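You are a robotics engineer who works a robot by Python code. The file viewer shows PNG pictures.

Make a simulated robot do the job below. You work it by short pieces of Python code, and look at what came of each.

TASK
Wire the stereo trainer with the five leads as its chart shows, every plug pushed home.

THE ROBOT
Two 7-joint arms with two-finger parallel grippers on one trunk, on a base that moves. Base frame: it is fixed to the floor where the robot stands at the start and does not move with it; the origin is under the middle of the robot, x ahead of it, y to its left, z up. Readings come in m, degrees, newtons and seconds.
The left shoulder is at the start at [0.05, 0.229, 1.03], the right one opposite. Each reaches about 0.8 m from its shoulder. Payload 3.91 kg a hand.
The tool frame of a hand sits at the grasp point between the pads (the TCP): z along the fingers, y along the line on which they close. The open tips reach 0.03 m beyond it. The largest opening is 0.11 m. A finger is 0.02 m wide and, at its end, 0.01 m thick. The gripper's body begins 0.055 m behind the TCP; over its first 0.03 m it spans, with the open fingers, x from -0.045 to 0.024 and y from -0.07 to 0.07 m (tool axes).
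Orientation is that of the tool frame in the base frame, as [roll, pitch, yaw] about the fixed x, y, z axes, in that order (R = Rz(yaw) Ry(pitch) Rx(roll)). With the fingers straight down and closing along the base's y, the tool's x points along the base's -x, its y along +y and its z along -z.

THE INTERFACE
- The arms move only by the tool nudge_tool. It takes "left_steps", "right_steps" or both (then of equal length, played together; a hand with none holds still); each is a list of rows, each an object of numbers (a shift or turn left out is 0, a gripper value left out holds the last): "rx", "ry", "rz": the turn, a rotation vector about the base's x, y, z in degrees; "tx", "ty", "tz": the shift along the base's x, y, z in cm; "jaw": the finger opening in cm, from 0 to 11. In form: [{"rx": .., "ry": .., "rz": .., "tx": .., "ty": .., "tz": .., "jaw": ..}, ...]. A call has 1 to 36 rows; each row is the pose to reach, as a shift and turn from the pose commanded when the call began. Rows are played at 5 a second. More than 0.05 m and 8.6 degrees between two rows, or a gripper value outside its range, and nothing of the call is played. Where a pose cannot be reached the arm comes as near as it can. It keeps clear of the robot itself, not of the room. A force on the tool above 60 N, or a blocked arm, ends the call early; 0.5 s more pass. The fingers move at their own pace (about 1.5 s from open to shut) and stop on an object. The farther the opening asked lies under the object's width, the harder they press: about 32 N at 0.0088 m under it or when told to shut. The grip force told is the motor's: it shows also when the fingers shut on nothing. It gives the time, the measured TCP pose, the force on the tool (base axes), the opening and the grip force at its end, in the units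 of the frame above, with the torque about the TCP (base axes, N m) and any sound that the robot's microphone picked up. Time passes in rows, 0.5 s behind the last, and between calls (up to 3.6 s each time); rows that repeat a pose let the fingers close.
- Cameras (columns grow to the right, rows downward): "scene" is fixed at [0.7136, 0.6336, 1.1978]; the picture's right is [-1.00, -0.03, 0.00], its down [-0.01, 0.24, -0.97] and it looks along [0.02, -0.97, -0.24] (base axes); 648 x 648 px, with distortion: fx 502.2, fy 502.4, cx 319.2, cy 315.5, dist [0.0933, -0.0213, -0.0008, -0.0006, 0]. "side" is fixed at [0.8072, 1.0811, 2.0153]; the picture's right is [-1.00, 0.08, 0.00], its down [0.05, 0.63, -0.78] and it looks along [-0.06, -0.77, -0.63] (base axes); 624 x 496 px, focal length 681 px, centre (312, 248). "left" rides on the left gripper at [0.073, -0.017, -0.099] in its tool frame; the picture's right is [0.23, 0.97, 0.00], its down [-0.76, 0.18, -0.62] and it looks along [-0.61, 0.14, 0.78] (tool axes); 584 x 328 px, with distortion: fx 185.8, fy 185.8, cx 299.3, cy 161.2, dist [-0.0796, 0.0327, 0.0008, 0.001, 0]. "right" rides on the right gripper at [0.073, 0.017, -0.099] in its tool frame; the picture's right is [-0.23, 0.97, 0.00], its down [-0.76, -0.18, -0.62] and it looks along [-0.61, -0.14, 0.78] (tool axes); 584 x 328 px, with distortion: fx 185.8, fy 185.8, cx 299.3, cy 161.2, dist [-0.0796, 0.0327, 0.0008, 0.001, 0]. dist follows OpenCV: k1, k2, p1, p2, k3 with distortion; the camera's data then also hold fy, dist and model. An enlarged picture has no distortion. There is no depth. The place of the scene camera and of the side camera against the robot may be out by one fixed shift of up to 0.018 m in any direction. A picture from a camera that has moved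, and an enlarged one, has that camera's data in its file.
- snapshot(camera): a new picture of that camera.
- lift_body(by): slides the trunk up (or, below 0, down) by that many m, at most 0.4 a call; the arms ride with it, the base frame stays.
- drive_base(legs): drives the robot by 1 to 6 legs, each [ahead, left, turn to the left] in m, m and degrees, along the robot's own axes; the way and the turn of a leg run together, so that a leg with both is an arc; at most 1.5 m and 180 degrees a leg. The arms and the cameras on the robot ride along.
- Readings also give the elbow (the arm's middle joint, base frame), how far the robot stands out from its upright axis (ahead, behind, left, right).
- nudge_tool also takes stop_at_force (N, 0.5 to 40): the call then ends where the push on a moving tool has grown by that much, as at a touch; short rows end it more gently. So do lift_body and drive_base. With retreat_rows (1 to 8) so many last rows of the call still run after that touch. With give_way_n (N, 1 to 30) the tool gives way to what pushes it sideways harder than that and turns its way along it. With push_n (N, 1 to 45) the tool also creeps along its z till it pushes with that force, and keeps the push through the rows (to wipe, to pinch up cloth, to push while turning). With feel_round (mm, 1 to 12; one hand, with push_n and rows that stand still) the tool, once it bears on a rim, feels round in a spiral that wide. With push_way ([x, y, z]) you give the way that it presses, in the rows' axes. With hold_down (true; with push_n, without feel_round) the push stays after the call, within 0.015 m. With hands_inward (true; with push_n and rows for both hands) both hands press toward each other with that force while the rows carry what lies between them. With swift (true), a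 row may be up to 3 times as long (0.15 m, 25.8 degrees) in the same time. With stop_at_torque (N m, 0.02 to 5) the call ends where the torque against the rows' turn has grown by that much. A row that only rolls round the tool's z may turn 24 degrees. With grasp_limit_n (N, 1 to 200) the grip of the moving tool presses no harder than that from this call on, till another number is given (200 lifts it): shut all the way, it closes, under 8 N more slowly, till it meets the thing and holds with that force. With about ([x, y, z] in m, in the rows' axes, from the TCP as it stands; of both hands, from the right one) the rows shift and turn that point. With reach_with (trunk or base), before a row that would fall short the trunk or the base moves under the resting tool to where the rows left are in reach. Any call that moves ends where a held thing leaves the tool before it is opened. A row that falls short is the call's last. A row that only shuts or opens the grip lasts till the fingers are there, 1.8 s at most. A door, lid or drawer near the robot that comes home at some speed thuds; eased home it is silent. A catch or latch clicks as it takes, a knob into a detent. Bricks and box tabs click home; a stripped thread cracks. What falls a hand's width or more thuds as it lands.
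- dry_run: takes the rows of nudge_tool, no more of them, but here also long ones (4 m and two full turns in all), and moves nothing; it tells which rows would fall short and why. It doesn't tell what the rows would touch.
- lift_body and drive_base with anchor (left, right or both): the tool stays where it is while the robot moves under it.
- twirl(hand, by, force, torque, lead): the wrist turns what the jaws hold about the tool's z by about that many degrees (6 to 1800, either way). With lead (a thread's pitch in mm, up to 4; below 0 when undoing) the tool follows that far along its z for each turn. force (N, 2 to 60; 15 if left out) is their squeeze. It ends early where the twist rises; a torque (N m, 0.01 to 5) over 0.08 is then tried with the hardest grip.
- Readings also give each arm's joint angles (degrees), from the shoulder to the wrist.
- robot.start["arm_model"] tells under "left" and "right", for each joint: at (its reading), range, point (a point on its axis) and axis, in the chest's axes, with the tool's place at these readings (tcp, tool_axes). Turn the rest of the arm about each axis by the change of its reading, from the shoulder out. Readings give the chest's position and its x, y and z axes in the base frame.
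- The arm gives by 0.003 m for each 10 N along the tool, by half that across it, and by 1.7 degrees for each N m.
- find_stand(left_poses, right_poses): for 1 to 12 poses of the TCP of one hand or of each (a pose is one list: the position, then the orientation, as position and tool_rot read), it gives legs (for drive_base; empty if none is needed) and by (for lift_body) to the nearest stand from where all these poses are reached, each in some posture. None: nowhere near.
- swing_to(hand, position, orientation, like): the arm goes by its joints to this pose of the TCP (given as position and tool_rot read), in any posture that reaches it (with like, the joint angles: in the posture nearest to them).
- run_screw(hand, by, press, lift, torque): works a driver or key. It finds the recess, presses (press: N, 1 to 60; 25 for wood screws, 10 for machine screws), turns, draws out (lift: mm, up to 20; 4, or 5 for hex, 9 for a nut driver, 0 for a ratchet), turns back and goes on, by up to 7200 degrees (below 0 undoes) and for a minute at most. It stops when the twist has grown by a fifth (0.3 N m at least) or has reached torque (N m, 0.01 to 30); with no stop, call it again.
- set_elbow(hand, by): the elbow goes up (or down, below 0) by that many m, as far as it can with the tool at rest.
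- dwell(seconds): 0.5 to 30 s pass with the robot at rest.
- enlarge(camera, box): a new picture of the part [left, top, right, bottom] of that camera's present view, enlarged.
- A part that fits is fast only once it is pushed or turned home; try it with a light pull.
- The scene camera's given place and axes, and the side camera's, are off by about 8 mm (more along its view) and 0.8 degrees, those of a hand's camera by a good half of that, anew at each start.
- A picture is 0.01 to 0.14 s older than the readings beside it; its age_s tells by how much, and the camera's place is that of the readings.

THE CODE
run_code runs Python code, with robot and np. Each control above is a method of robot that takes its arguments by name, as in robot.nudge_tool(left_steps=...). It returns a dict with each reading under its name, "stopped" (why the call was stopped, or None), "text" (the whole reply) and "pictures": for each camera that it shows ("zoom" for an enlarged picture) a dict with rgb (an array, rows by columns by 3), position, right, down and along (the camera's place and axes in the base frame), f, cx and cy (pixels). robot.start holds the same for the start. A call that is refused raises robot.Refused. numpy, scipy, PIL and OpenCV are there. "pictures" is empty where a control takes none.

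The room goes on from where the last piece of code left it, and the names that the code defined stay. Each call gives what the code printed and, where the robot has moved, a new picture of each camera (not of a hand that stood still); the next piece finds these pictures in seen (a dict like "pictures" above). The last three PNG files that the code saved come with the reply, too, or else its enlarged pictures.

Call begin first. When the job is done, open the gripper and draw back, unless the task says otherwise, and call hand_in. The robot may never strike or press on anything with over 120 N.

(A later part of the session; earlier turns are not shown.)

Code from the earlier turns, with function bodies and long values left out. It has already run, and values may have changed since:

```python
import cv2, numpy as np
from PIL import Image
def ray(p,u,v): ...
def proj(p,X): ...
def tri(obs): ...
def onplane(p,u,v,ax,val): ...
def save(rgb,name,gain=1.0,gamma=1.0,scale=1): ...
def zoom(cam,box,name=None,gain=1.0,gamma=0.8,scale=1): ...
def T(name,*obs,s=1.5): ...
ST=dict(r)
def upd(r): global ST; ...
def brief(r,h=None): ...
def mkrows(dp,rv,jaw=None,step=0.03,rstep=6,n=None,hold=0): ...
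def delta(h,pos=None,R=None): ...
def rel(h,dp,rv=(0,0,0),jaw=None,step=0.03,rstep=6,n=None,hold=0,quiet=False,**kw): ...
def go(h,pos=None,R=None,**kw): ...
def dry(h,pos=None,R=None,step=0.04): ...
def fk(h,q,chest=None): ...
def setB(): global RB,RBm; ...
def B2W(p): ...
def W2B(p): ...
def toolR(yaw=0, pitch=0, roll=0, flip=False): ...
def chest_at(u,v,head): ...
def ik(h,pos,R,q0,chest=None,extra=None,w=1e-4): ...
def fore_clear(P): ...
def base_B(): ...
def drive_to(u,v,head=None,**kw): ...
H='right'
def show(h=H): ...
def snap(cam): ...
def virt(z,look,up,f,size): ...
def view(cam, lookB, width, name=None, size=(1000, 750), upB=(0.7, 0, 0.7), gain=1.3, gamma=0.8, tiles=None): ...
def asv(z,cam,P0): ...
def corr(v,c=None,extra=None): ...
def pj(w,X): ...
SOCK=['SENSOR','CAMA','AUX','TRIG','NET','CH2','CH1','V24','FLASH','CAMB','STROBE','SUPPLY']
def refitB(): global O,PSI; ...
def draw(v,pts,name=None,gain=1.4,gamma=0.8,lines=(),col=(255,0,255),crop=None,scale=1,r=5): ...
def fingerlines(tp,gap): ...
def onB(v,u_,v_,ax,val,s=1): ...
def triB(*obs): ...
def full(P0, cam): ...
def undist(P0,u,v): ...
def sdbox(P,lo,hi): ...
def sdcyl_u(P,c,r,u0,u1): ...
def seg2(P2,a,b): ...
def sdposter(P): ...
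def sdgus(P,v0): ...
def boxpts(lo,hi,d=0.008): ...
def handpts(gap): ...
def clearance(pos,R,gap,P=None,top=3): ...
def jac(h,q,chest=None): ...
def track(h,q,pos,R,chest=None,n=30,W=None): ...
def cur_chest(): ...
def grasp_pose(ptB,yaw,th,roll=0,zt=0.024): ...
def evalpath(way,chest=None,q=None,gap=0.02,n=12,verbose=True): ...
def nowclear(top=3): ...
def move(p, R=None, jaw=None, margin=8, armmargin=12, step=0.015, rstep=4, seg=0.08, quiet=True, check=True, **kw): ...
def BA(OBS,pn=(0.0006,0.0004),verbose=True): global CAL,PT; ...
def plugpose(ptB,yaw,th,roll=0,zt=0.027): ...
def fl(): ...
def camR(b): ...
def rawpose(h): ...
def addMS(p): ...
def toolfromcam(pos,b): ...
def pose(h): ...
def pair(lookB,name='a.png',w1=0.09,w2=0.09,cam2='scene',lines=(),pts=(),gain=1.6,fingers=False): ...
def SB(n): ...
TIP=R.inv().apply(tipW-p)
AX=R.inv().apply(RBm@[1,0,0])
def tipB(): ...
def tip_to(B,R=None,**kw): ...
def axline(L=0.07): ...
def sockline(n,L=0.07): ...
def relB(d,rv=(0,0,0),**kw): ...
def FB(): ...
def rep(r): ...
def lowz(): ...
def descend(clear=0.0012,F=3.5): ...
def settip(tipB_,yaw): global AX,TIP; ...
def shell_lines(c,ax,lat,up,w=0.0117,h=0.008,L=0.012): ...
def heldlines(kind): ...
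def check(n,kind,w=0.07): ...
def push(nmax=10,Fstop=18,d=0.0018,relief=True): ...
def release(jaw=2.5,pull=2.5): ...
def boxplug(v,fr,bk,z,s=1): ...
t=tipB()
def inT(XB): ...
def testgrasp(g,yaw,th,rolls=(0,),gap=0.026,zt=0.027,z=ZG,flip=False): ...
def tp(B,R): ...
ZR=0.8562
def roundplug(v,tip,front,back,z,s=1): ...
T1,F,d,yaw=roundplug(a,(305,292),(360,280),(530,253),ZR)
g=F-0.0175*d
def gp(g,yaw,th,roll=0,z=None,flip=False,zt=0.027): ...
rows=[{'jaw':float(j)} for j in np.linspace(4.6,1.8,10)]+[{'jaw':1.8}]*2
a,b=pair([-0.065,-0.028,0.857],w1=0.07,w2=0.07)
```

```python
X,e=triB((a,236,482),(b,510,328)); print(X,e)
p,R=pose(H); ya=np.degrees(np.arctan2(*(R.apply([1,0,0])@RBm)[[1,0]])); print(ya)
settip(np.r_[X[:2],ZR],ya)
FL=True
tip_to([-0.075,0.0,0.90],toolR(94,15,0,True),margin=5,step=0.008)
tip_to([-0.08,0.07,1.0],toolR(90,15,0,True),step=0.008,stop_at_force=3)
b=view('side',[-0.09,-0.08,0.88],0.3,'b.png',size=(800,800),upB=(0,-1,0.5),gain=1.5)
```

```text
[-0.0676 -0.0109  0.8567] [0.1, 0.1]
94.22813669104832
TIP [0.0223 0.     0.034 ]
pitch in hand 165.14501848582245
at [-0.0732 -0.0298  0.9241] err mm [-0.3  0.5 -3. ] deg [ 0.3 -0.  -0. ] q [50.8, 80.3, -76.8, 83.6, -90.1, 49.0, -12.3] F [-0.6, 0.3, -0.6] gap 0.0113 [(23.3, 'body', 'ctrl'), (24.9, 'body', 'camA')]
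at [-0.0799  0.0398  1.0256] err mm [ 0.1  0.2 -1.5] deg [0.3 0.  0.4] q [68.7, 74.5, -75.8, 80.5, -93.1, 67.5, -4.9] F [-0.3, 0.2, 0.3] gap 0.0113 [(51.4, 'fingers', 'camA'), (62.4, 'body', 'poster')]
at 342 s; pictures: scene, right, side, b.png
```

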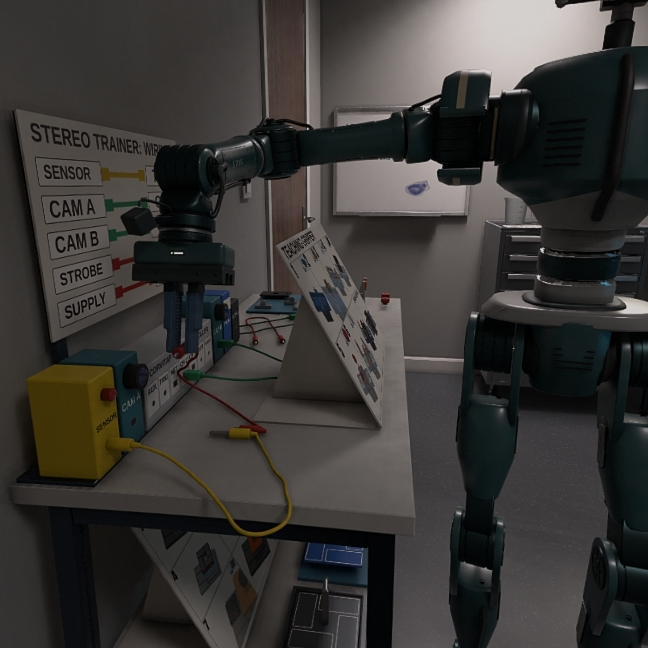

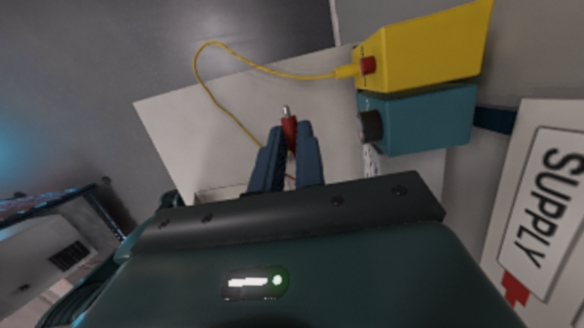

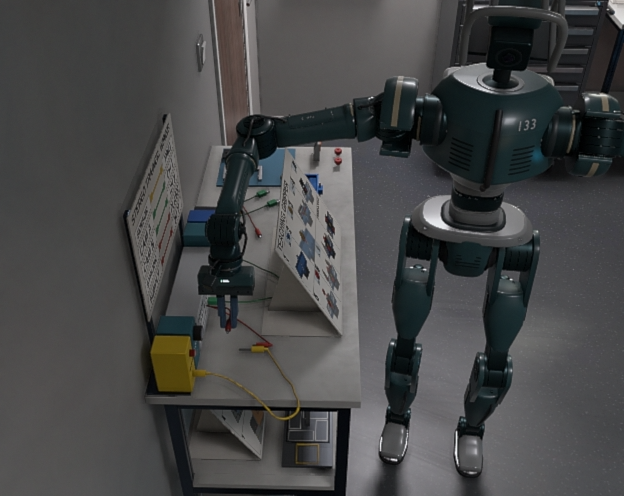

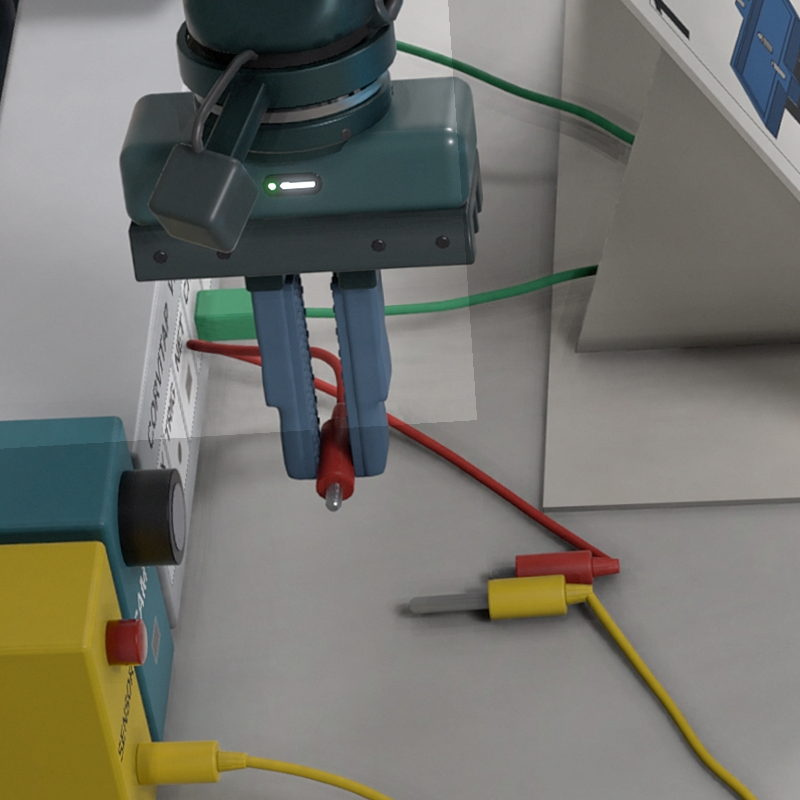

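```python
tip_to([-0.075,-0.05,1.04],toolR(70,10,0,True),step=0.01,stop_at_force=3)
tip_to([-0.05,-0.2,1.02],toolR(25,8,0,True),step=0.01,stop_at_force=3)
```

```text
at [-0.0842 -0.0749  1.0698] err mm [0.4 1.4 0.2] deg [ 0.3 -0.1 -0.2] q [68.0, 94.0, -73.6, 102.6, -93.2, 74.6, 19.8] F [-0.7, -0.7, -0.6] gap 0.0113 [(21.9, 'body', 'poster'), (60.5, 'fingers', 'poster')]
at [-0.0753 -0.2146  1.05  ] err mm [-0.9 -3.3 -0.6] deg [-0.1  0.   0. ] q [65.6, 115.5, -83.5, 116.7, -94.9, 67.2, 59.1] F [0.4, 0.5, 0.2] gap 0.0113 [(28.7, 'body', 'poster'), (59.8, 'wrist', 'poster')]
at 354 s; pictures: scene, right, side
```

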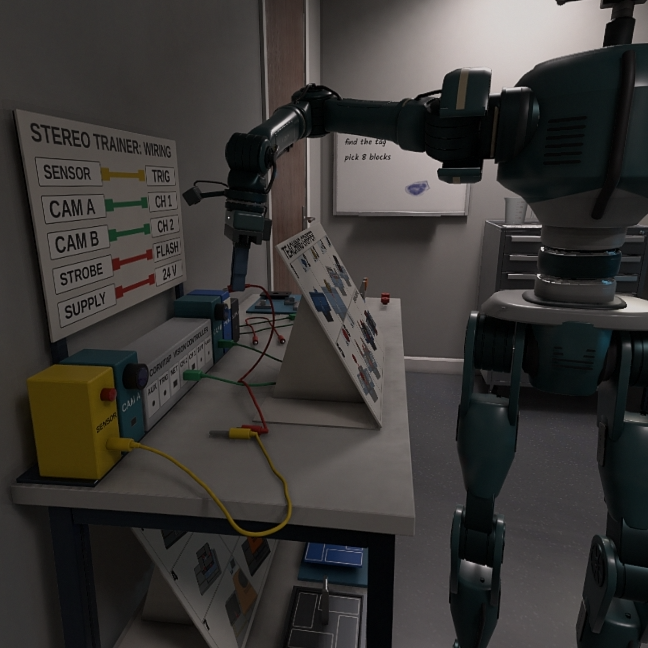

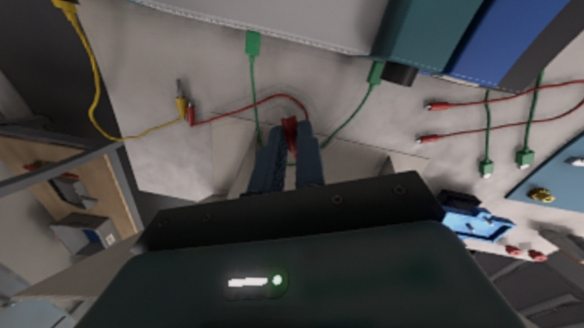

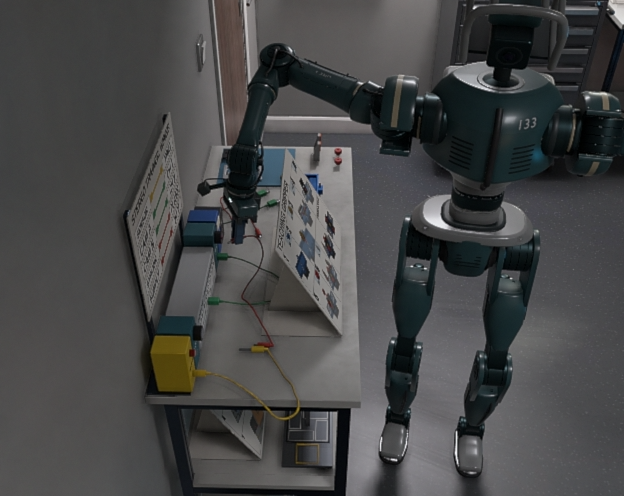

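```python
evalpath([('a',tp([-0.03,-0.33,0.96],toolR(5,10,0,True))),('b',tp([-0.012,-0.3656,0.91],toolR(0,15,0,True))),('pre',tp([-0.007,-0.3656,0.89],toolR(0,15,0,True))),('in',tp([0.009,-0.3656,0.89],toolR(0,15,0,True)))],gap=0.012)
```

```text
a        err 0.000 [  64.  128. -102.  117. -102.   50.   70.] elb [-0.2  -0.55  1.35] [(29.8, 'body', 'poster')] [(58.6, 'forearm', 'poster')]
   b        err 0.000 [  67.  125. -116.  112. -116.   40.   83.] elb [-0.19 -0.55  1.34] [(28.9, 'body', 'camB')] [(31.0, 'forearm', 'poster')]
   pre      err 0.000 [  69.  122. -120.  109. -118.   37.   85.] elb [-0.18 -0.54  1.33] [(11.3, 'body', 'camB')] [(28.1, 'forearm', 'poster')]
   in       err 0.000 [  68.  120. -119.  105. -114.   36.   81.] elb [-0.18 -0.53  1.33] [(3.2, 'body', 'camB')] [(30.2, 'forearm', 'poster')]
at 354 s; pictures: none, as the robot has not moved
```

```python
kw=dict(margin=6,armmargin=9,step=0.008,rstep=3,stop_at_force=3.5)
tip_to([-0.03,-0.345,0.96],toolR(5,10,0,True),**kw)
tip_to([-0.012,-0.3656,0.91],toolR(0,15,0,True),**kw)
tip_to(SB('STROBE')+[-0.006,0,0],toolR(0,15,0,True),**kw)
def check2(n,kind,w=0.06,wh=0.1):
    s=SB(n)
    a=view('right',s+[-0.02,0,0],wh,size=(700,600),upB=(1,0,0))
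    b=view('scene',s+[-0.015,0,0],w,size=(700,600),upB=(0,0,1)); c=view('side',s+[-0.015,0,0],w,size=(700,600),upB=(0,-1,0.5))
    draw(a,[PT[k] for k in SOCK],'a.png',lines=heldlines(kind),gain=1.5)
    Image.fromarray(np.hstack([draw(x,[PT[n]],lines=heldlines(kind),gain=1.7) for x in(b,c)])).save('b.png')
    print('tip-socket mm',((tipB()-s)*1000).round(1)); return a,b,c
a,b,c=check2('STROBE','r')
```

```text
at [-0.0571 -0.3492  0.9899] err mm [ 0.7 -1.8  0.3] deg [0.2 0.2 0.3] q [63.0, 130.3, -103.1, 117.0, -100.2, 47.6, 66.6] F [-1.0, 1.0, 0.1] gap 0.0113 [(27.0, 'fingers', 'camB'), (38.7, 'fingers', 'strobe')]
at [-0.0438 -0.3653  0.9363] err mm [-1.5  0.3 -0.8] deg [-0.3  0.  -0.2] q [66.4, 125.0, -115.0, 112.9, -116.4, 40.4, 83.4] F [-0.3, 0.3, 0.2] gap 0.0113 [(24.4, 'fingers', 'strobe'), (27.3, 'fingers', 'camB')]
at [-0.0347 -0.3674  0.9179] err mm [ 1.8 -1.8  0.7] deg [ 0.2  0.1 -0.3] q [67.5, 122.2, -118.6, 109.0, -116.7, 36.9, 83.7] F [-1.0, -0.7, 0.4] gap 0.0113 [(9.3, 'body', 'camB'), (15.2, 'fingers', 'strobe')]
tip-socket mm [-4.2 -1.8  0.7]
at 366 s; pictures: scene, right, side, a.png, b.png
```

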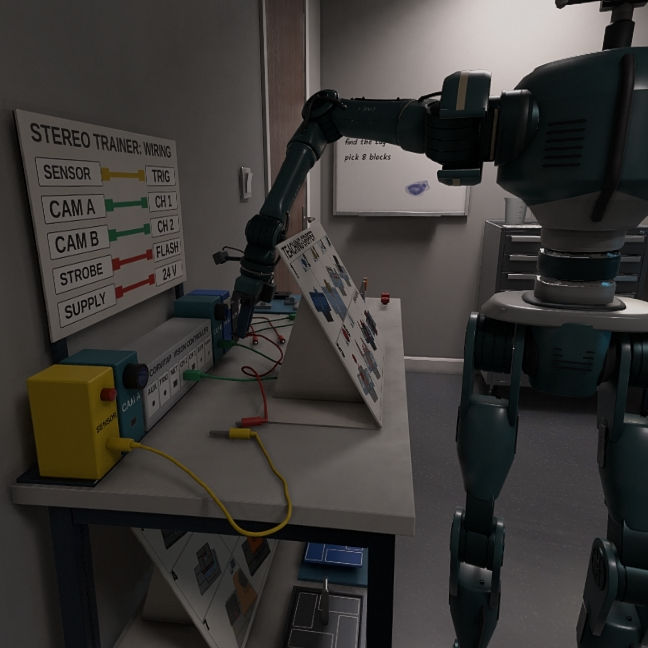

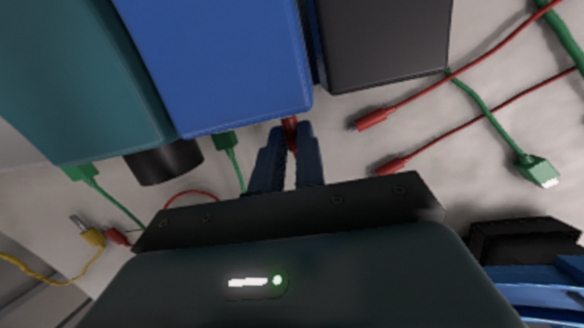

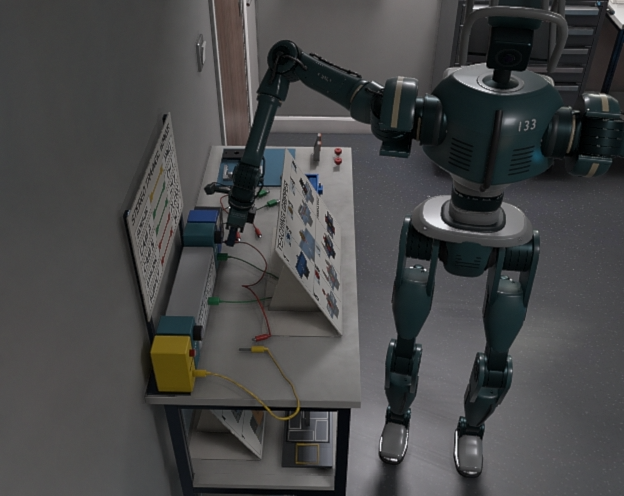

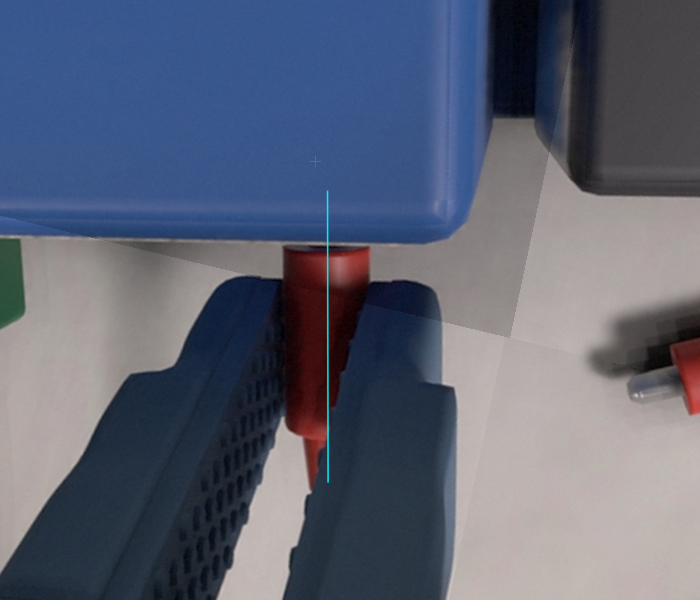

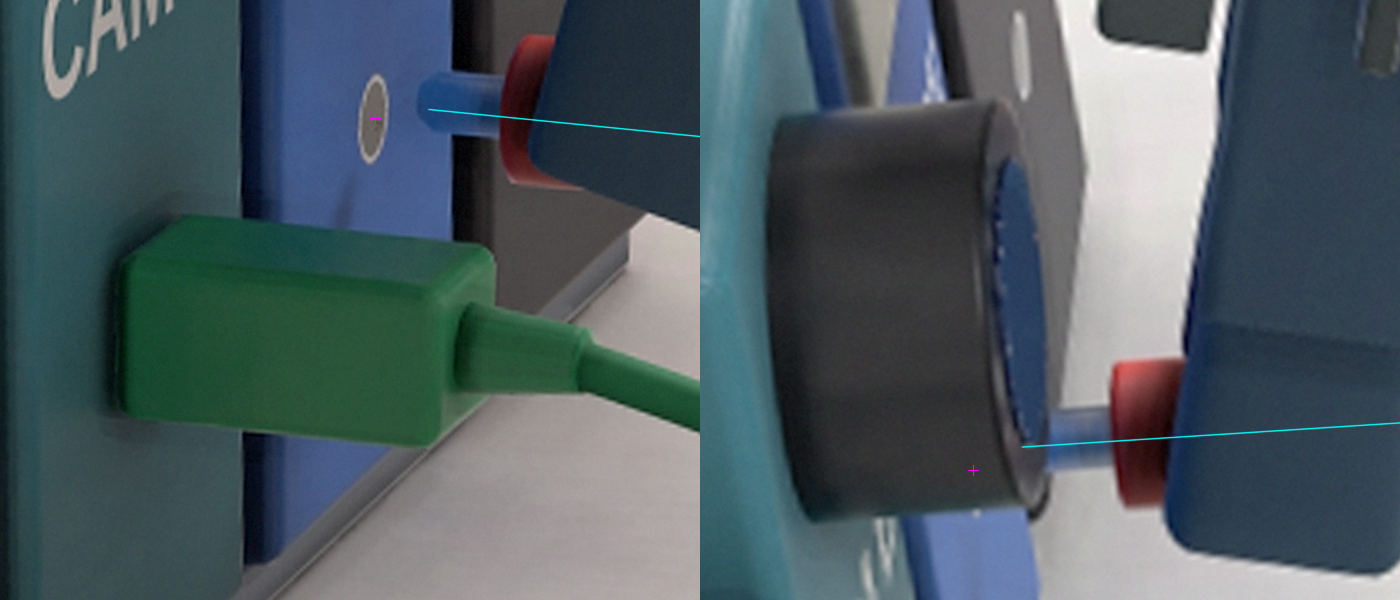

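```python
p,R=pose(H); TIP=TIP+R.inv().apply([0,0,0.0008])+AX*0.001
TH=15
r=relB([0.0,0.0017,-0.0013],n=2,hold=1,quiet=True); rep(r)
b=view('scene',SB('STROBE')+[-0.015,0,0],0.06,size=(700,600),upB=(0,0,1)); i1=draw(b,[PT['STROBE']],lines=heldlines('r'),gain=1.7)
r=relB([0.008,0,0],n=10,stop_at_force=5,quiet=True); rep(r)
b=view('scene',SB('STROBE')+[-0.015,0,0],0.06,size=(700,600),upB=(0,0,1)); i2=draw(b,[],gain=1.7)
Image.fromarray(np.hstack([i1,i2])).save('a.png')
```

```text
tip [-0.0032 -0.3648  0.8898] F [ 0.3 -0.3  0.4] gap 0.0113 []
tip [ 0.0025 -0.3655  0.8892] F [-3.1 -3.8 -2.4] gap 0.0113 []
at 369 s; pictures: scene, right, side, a.png
```

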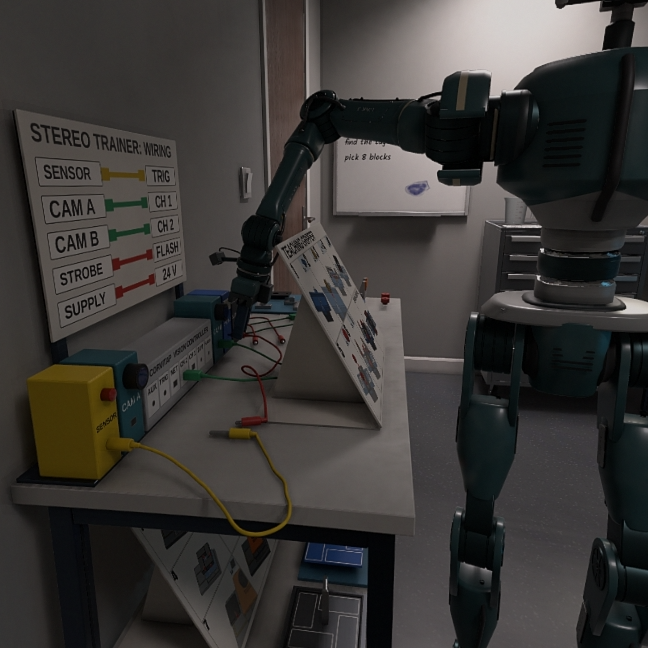

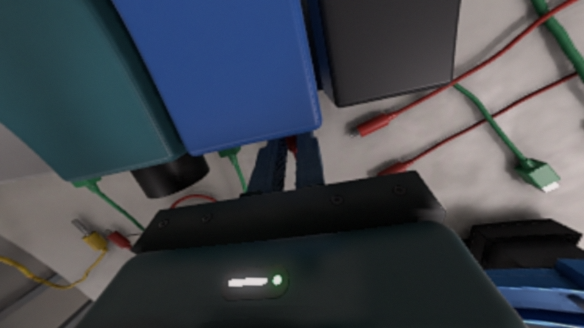

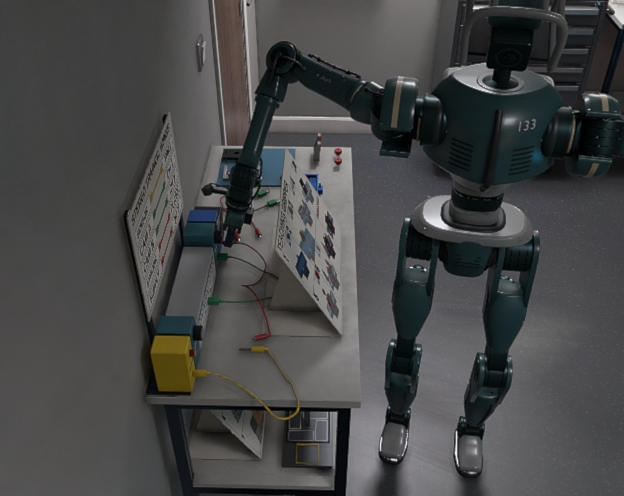

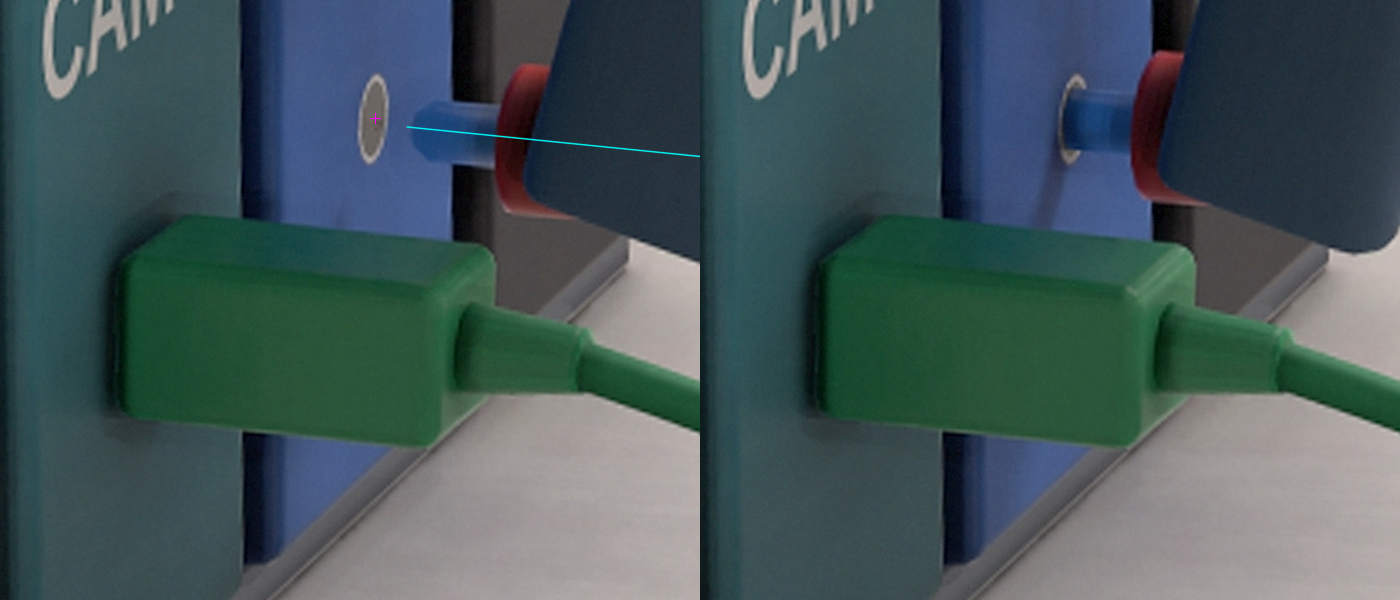

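```python
print(push(12,d=0.002)); print(nowclear())
b=view('scene',SB('STROBE')+[-0.015,0,0.02],0.1,size=(900,800),upB=(0,0,1)); draw(b,[],'a.png',gain=1.7)
```

```text
tip [ 0.0039 -0.366   0.8897] F [-5.  -2.5  0.5] gap 0.0113 []
tip [ 0.0044 -0.3654  0.8898] F [-6.5 -2.2  0.9] gap 0.0113 []
tip [ 0.0052 -0.3663  0.8893] F [-9.  -3.8  2.4] gap 0.0113 []
tip [ 0.006  -0.3653  0.8904] F [-12.1  -2.3   2. ] gap 0.0113 []
tip [ 0.009 -0.366  0.89 ] F [-9.5 -0.6  1.6] gap 0.0113 ['heard: snap']
tip [ 0.0097 -0.3658  0.8897] F [-12.1  -1.7   2.9] gap 0.0113 []
tip [ 0.0088 -0.3662  0.8892] F [-17.3  -2.1  -0.2] gap 0.0113 []
tip [ 0.0104 -0.3657  0.8897] F [-22.1  -2.5   3.3] gap 0.0113 []
True
[(1.5, 'fingers', 'strobe'), (1.9, 'body', 'camB'), (8.0, 'body', 'strobe')]
at 377 s; pictures: scene, right, side, a.png
```

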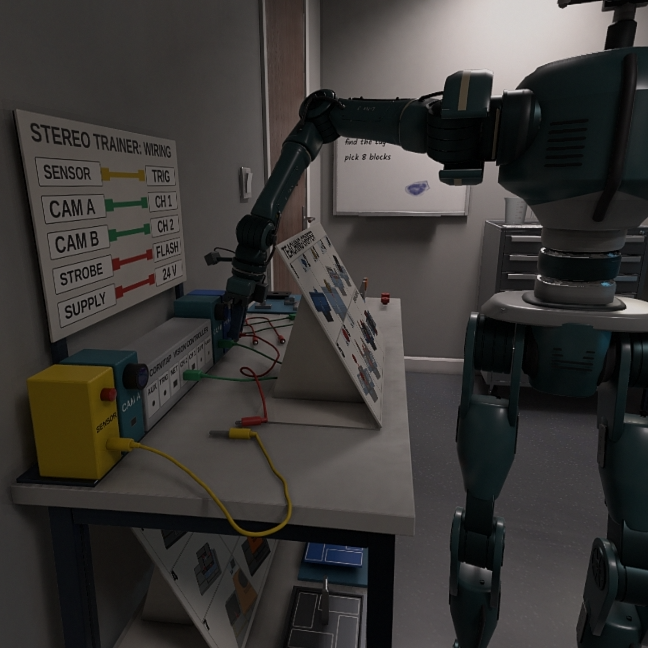

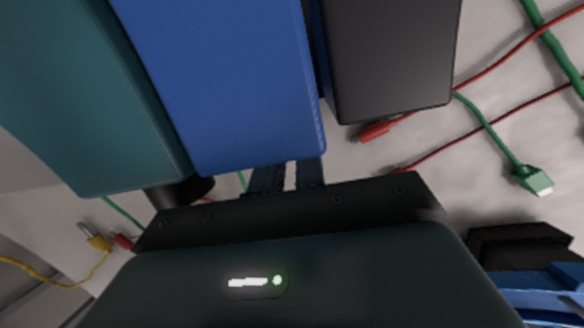

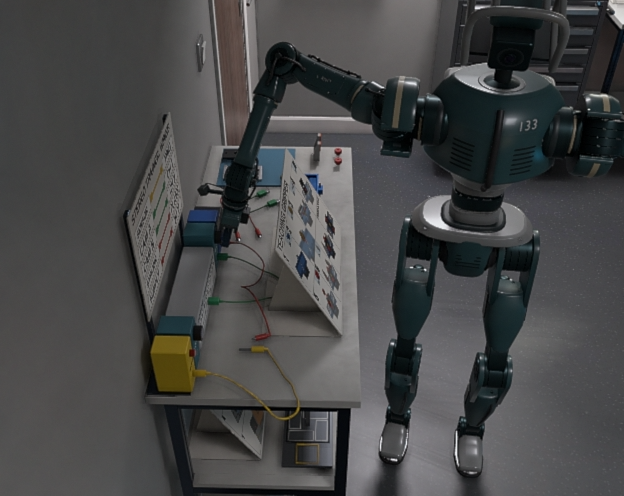

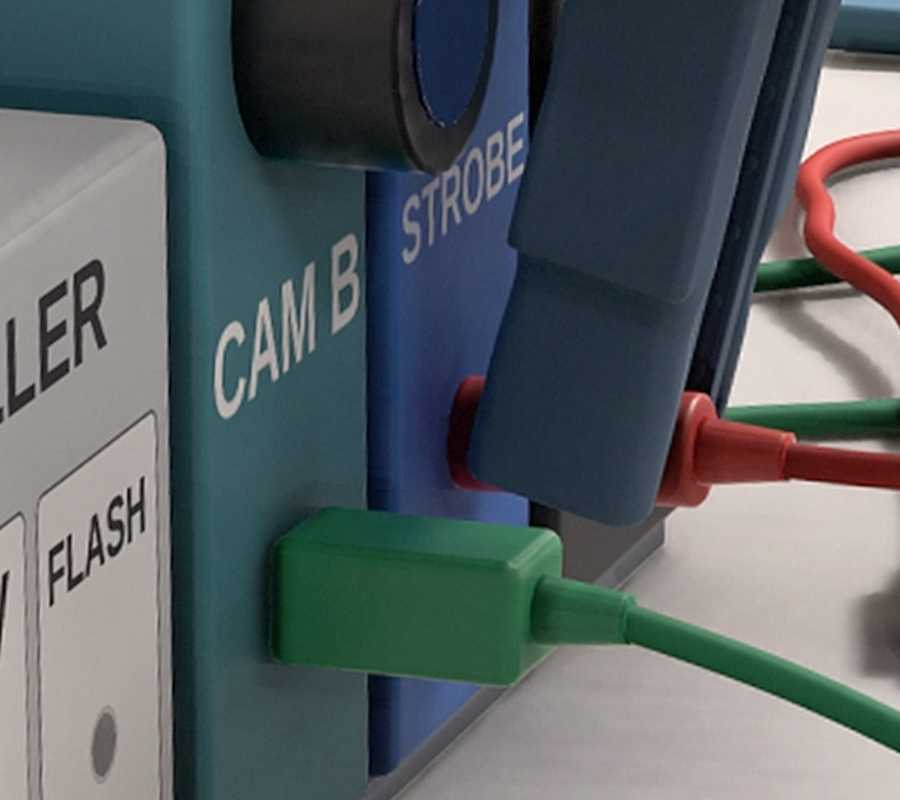

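```python
release(jaw=2.2)
p,R=pose(H)
move(p+RBm@[-0.010,0,0.028],R,margin=0,armmargin=9,step=0.005,stop_at_force=5)
move(*gp([-0.05,-0.34,0.98],0,5,0,None,True),margin=5)
move(*gp([-0.06,-0.1,1.0],20,3,0,None,True),jaw=6,step=0.02)
a=view('right',[-0.125,-0.06,0.857],0.16,'a.png',size=(1000,900),upB=(1,0,0),gain=1.4)
b=view('side',[-0.09,-0.2,0.87],0.34,'b.png',size=(900,900),upB=(0,-1,0.5),gain=1.5)
```

```text
tip [ 0.01   -0.3668  0.8902] F [-12.3  -2.    0. ] gap 0.0113 []
tip [ 0.0102 -0.3659  0.8897] F [-0.2 -0.3 -0.8] gap 0.0113 []
tip [ 0.0101 -0.3654  0.8903] F [ 3.2 -0.1 -1.3] gap 0.0113 []
moved under pull mm -0.3
tip [ 0.0097 -0.3652  0.8904] F [ 0.1 -0.5  0.4] gap 0.0113 []
tip [ 0.0098 -0.3652  0.8904] F [ 0.3 -0.2  0.1] gap 0.0224 []
at [-0.0306 -0.3658  0.9426] err mm [ 1.  -0.7 -2. ] deg [-0.1  0.   0. ] q [66.1, 125.2, -113.4, 110.8, -112.5, 40.1, 79.2] F [0.2, 0.1, 0.0] gap 0.0224 [(11.1, 'fingers', 'strobe'), (15.5, 'fingers', 'camB')]
at [-0.0524 -0.3399  1.0088] err mm [-0.1  0.1  1.9] deg [-0.1 -0.1  0. ] q [64.4, 129.1, -98.4, 113.6, -91.2, 55.6, 65.4] F [0.1, 0.5, 0.1] gap 0.0224 [(23.9, 'fingers', 'camB'), (37.8, 'fingers', 'strobe')]
at [-0.0617 -0.0987  1.0287] err mm [-0.4  1.8  1.8] deg [-0.   0.1 -0.1] q [64.7, 91.4, -76.7, 95.5, -93.2, 76.8, 65.2] F [-0.2, 0.7, 0.2] gap 0.0602 [(44.5, 'camera', 'chart'), (48.9, 'body', 'poster')]
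at 390 s; pictures: scene, right, side, a.png, b.png
```

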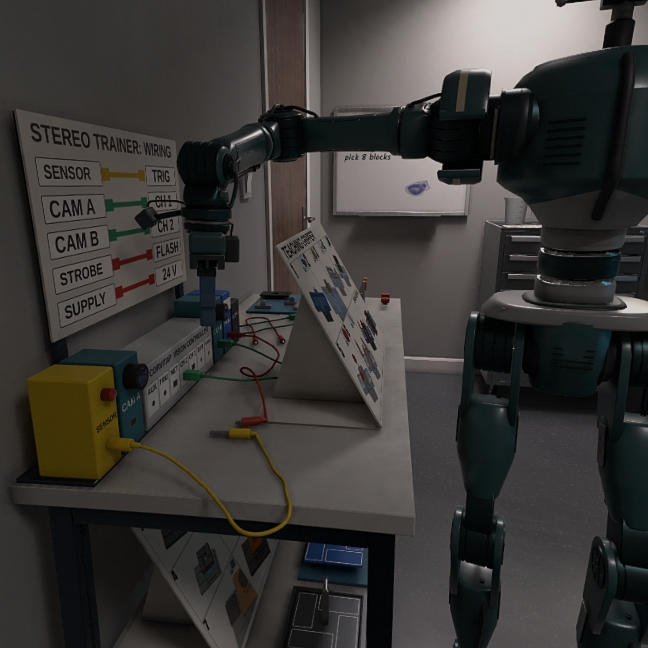

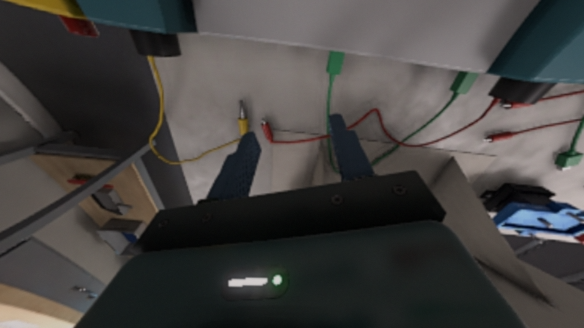

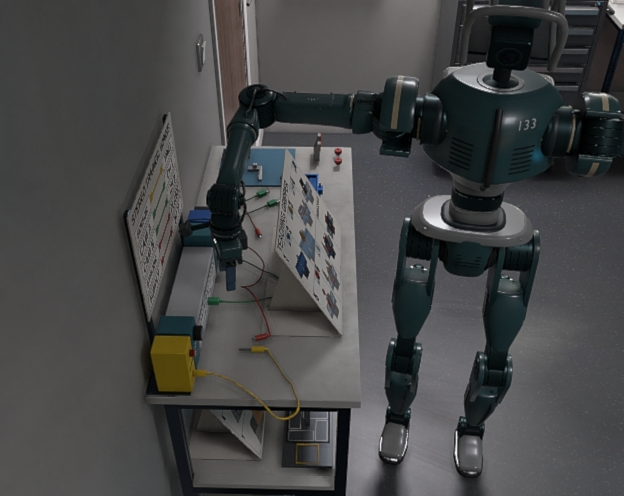

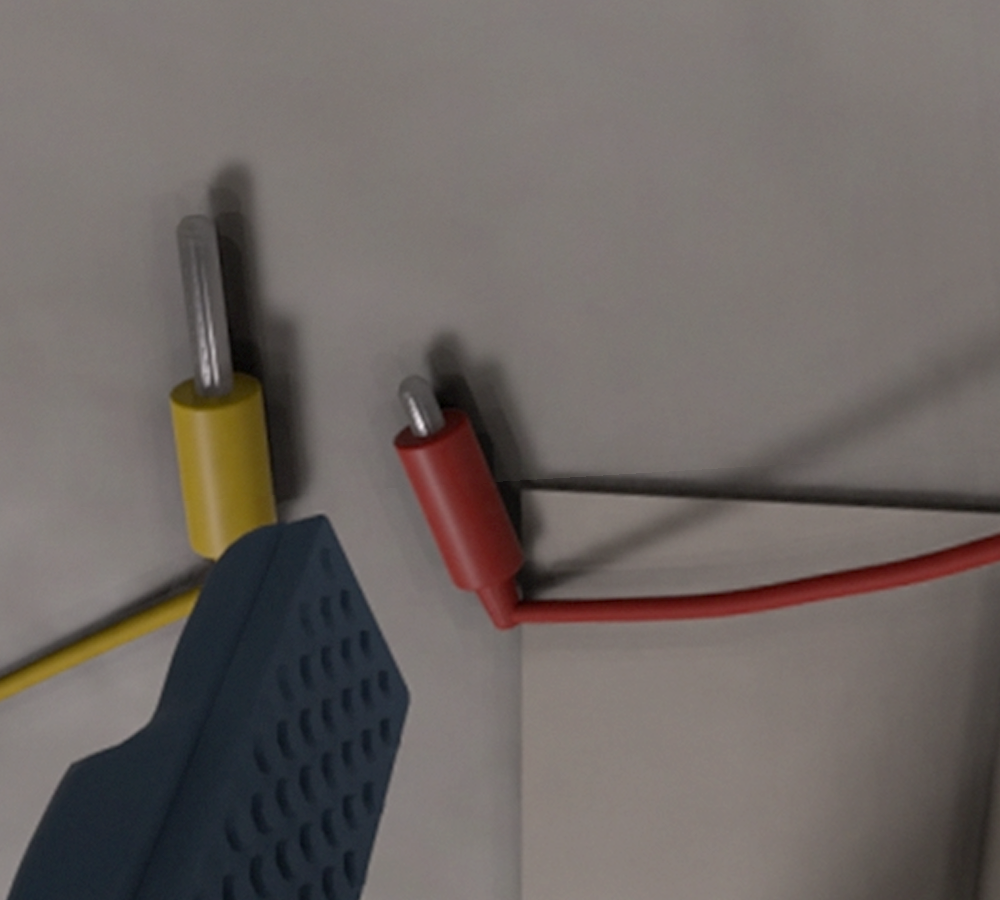

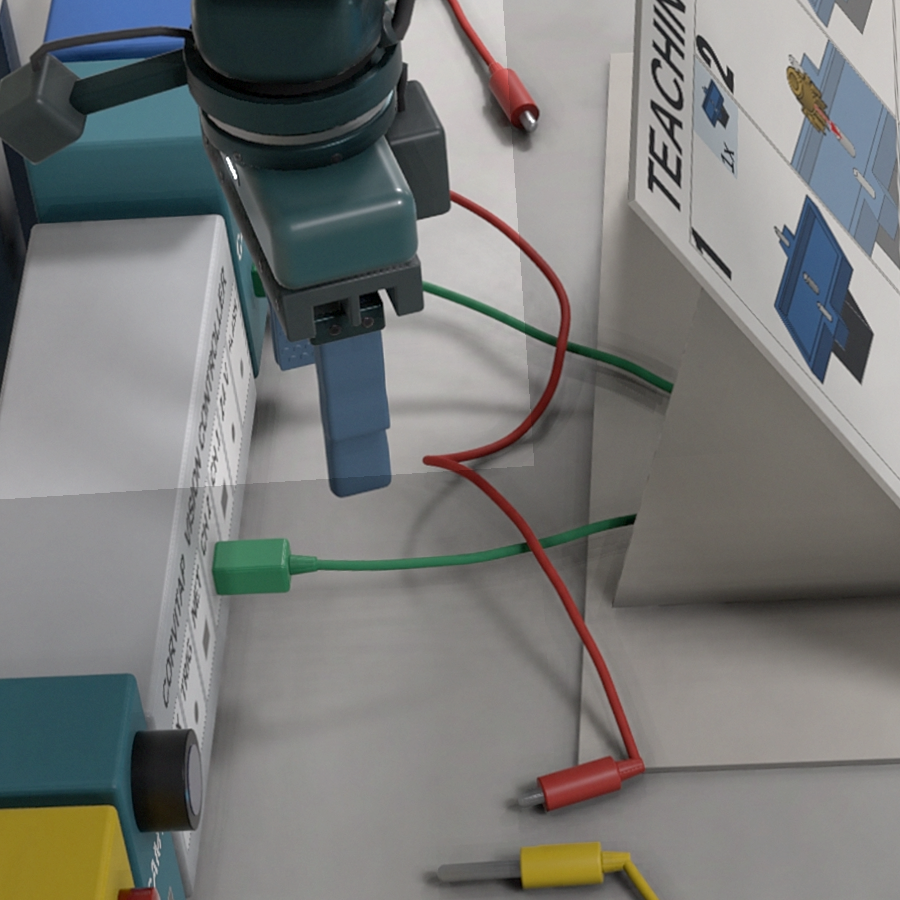

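```python
print(triB((a,411,380),(b,519,803)),triB((a,430,428),(b,543,794)),triB((a,490,572),(b,617,772)))
T1,F,d,yaw=roundplug(a,(411,378),(430,426),(490,570),ZR)
g=F-0.012*d; print(g)
for th in(-8,-12,-16): testgrasp(g,yaw,th,(0,-4),gap=0.022,z=ZR+0.002,flip=True)
```

```text
(array([-0.1129, -0.0481,  0.8554]), [0.3, 0.3]) (array([-0.1213, -0.0513,  0.8561]), [0.5, 0.5]) (array([-0.1476, -0.061 ,  0.8559]), [0.4, 0.4])
tip [-0.1119 -0.0481  0.8562] front [-0.1203 -0.0511  0.8562] back [-0.1466 -0.0608  0.8562] pin 0.0089 body 0.0281 yaw 20.1
[-0.1316 -0.0552  0.8562]
20.100596242727548 -8 0 err 0.000 [ 55.  72. -84.  80. -88.  65.  65.] [(14.7, 'forearm', 'poster'), (21.4, 'camera', 'ctrl'), (28.2, 'camera', 'camA')]
20.100596242727548 -8 -4 err 0.000 [ 56.  70. -84.  78. -90.  69.  67.] [(10.0, 'forearm', 'poster'), (24.2, 'camera', 'camA'), (24.3, 'camera', 'ctrl')]
20.100596242727548 -12 0 err 0.000 [ 55.  71. -83.  76. -83.  67.  61.] [(10.6, 'camera', 'ctrl'), (20.3, 'forearm', 'poster'), (21.3, 'camera', 'camA')]
20.100596242727548 -12 -4 err 0.000 [ 56.  68. -83.  74. -85.  72.  63.] [(13.4, 'camera', 'ctrl'), (15.4, 'forearm', 'poster'), (16.8, 'camera', 'camA')]
20.100596242727548 -16 0 err 0.000 [ 55.  69. -83.  71. -79.  70.  56.] [(-0.2, 'camera', 'ctrl'), (15.4, 'camera', 'camA'), (23.1, 'forearm', 'poster')]
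20.100596242727548 -16 -4 err 0.000 [ 56.  67. -83.  69. -81.  74.  58.] [(2.5, 'camera', 'ctrl'), (10.4, 'camera', 'camA'), (18.0, 'forearm', 'poster')]
at 390 s; pictures: none, as the robot has not moved
```

```python
g=F-0.011*d
move(*gp(g,yaw,-9,1,0.93,True),jaw=2.3,armmargin=10)
move(*gp(g,yaw,-9,1,0.872,True),armmargin=10,step=0.006,stop_at_force=4)
r=descend(0.0008)
r=rel(H,[0,0,0],jaw=0,n=1,hold=3,quiet=True); print(ST[H+'_finger_gap'],ST[H+'_gripper_force'],FB())
settip(np.r_[T1[:2],ZR],yaw)
a,b=pair([g[0],g[1],0.857],w1=0.07,w2=0.07)
```

```text
at [-0.1286 -0.054   0.9575] err mm [-2.1 -0.1  0.9] deg [-0.1 -0.   0.2] q [65.0, 78.3, -85.1, 87.6, -85.1, 72.8, 66.9] F [-0.5, -0.5, -0.2] gap 0.0234 [(28.2, 'wrist', 'poster'), (34.4, 'forearm', 'poster')]
at [-0.124  -0.053   0.8987] err mm [2.6 0.9 0. ] deg [-0.1  0.   0.1] q [59.1, 73.5, -86.9, 80.5, -84.9, 65.3, 63.6] F [0.1, -0.4, -0.6] gap 0.0234 [(21.5, 'forearm', 'poster'), (25.6, 'camera', 'camA')]
low 0.8499 F [ 0.2 -0.2  0.6] tcp [-0.1252 -0.0532  0.8814] [(13.9, 'camera', 'ctrl')]
0.0114 31.6 [-0.4  1.5  1.6]
TIP [0.0171 0.0012 0.0245]
pitch in hand -170.96172192036886
at 399 s; pictures: scene, right, side, a.png
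```

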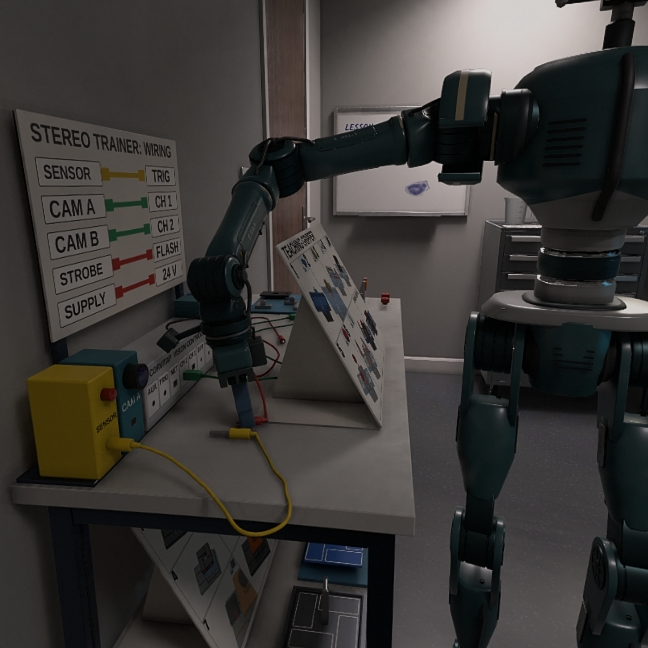

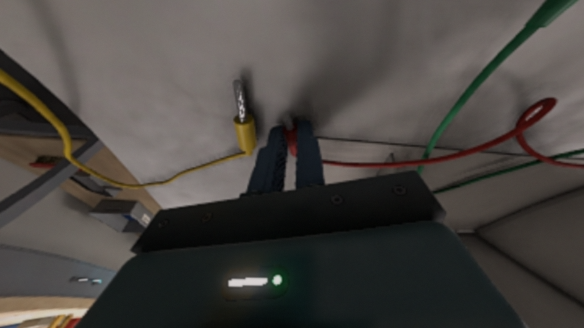

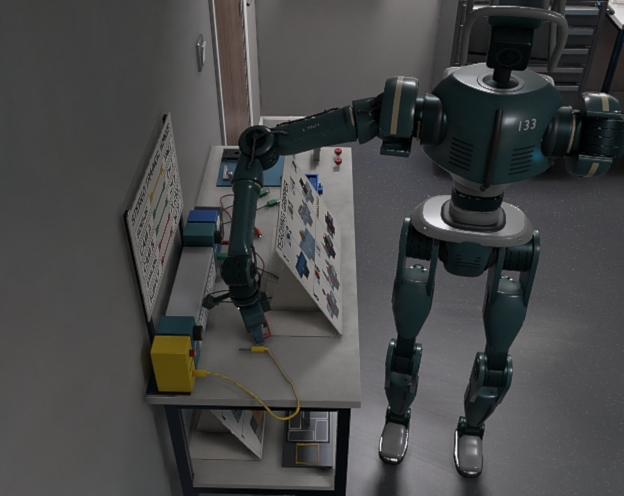

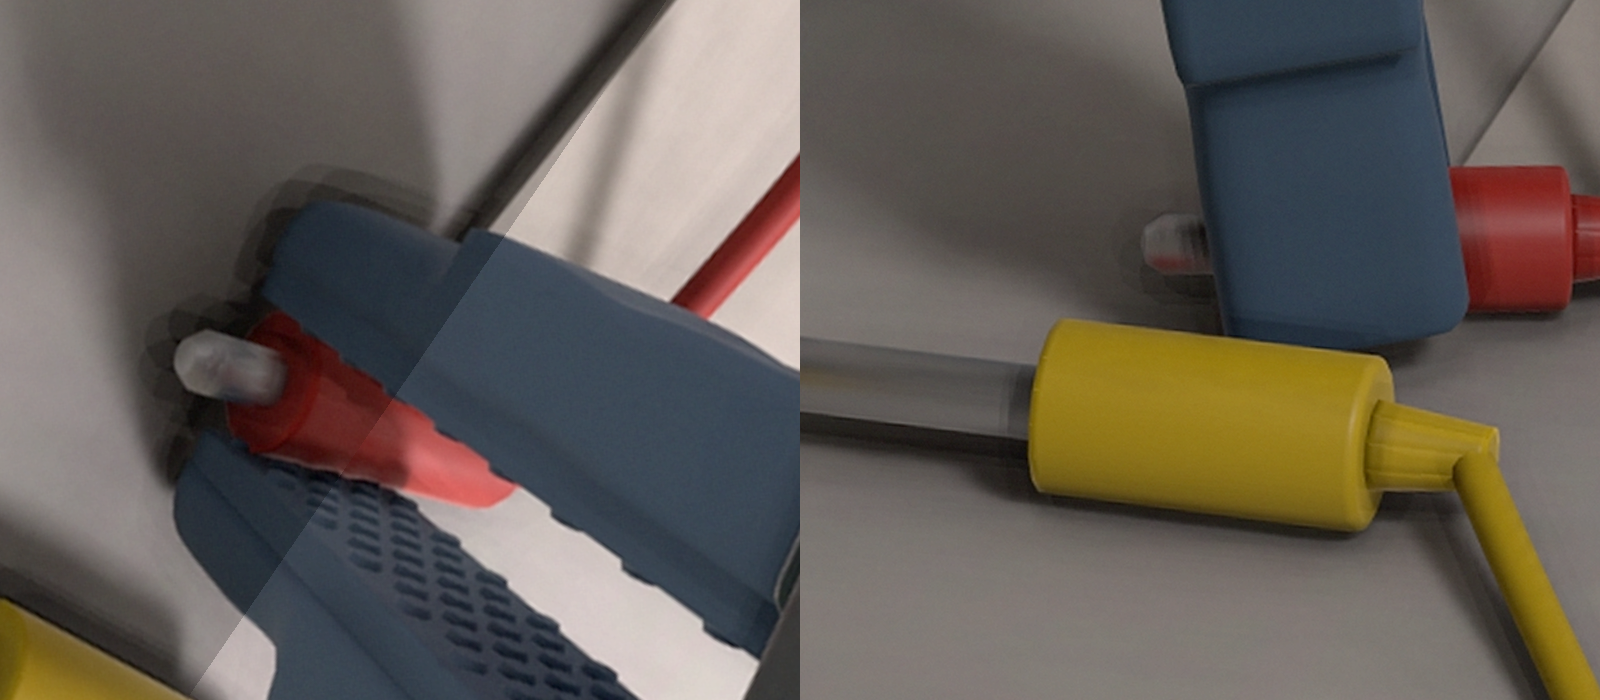

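```python
kw=dict(margin=6,armmargin=9,step=0.006,rstep=4,stop_at_force=4)
tip_to([-0.10,-0.048,0.875],toolR(40,-9,0,True),**kw)
tip_to([-0.083,-0.052,0.872],toolR(85,-9,0,True),**kw)
r=descend(0.001)
t=tipB(); print(t)
r=rel(H,[0,0,0],jaw=1.7,n=1,hold=3,quiet=True)
dd=np.array([np.cos(np.radians(85)),np.sin(np.radians(85)),0]); g=t-0.0275*dd
move(*gp(g,85,15,0,ZR+0.0035,True),margin=6,step=0.002,rstep=3,stop_at_force=4)
a,b=pair([g[0],g[1]+0.006,0.857],w1=0.07,w2=0.07)
```

```text
at [-0.1095 -0.0569  0.9015] err mm [ 0.5 -0.5 -0.4] deg [-0.1  0.1  0.1] q [59.6, 72.4, -86.3, 77.6, -86.8, 69.9, 43.3] F [-0.3, 0.2, -0.4] gap 0.0114 [(5.7, 'camera', 'camA'), (26.2, 'forearm', 'poster')]
NOT MOVED (piece 1/2): [(5.8, 'camera', 'camA')] err 0.000 [ 61.  72. -88.  75. -93.  72.  -1.]
Traceback (most recent call last):
  File "code88", line 4, in <module>
    tip_to([-0.083,-0.052,0.872],toolR(85,-9,0,True),**kw)
    ~~~~~~^^^^^^^^^^^^^^^^^^^^^^^^^^^^^^^^^^^^^^^^^^^^^^^^
  File "code36", line 9, in tip_to
    return move(B2W(B)-R.apply(TIP),R,**kw)
  File "code26", line 17, in move
    print('NOT MOVED (piece %d/%d):'%(i,ns),bad[:3],'err %.3f'%err,o[-1][0].round(0)); raise RuntimeError('unsafe')
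                                                                                       ^^^^^^^^^^^^^^^^^^^^^^^^^^^^
RuntimeError: unsafe
at 400 s; pictures: scene, right, side
```

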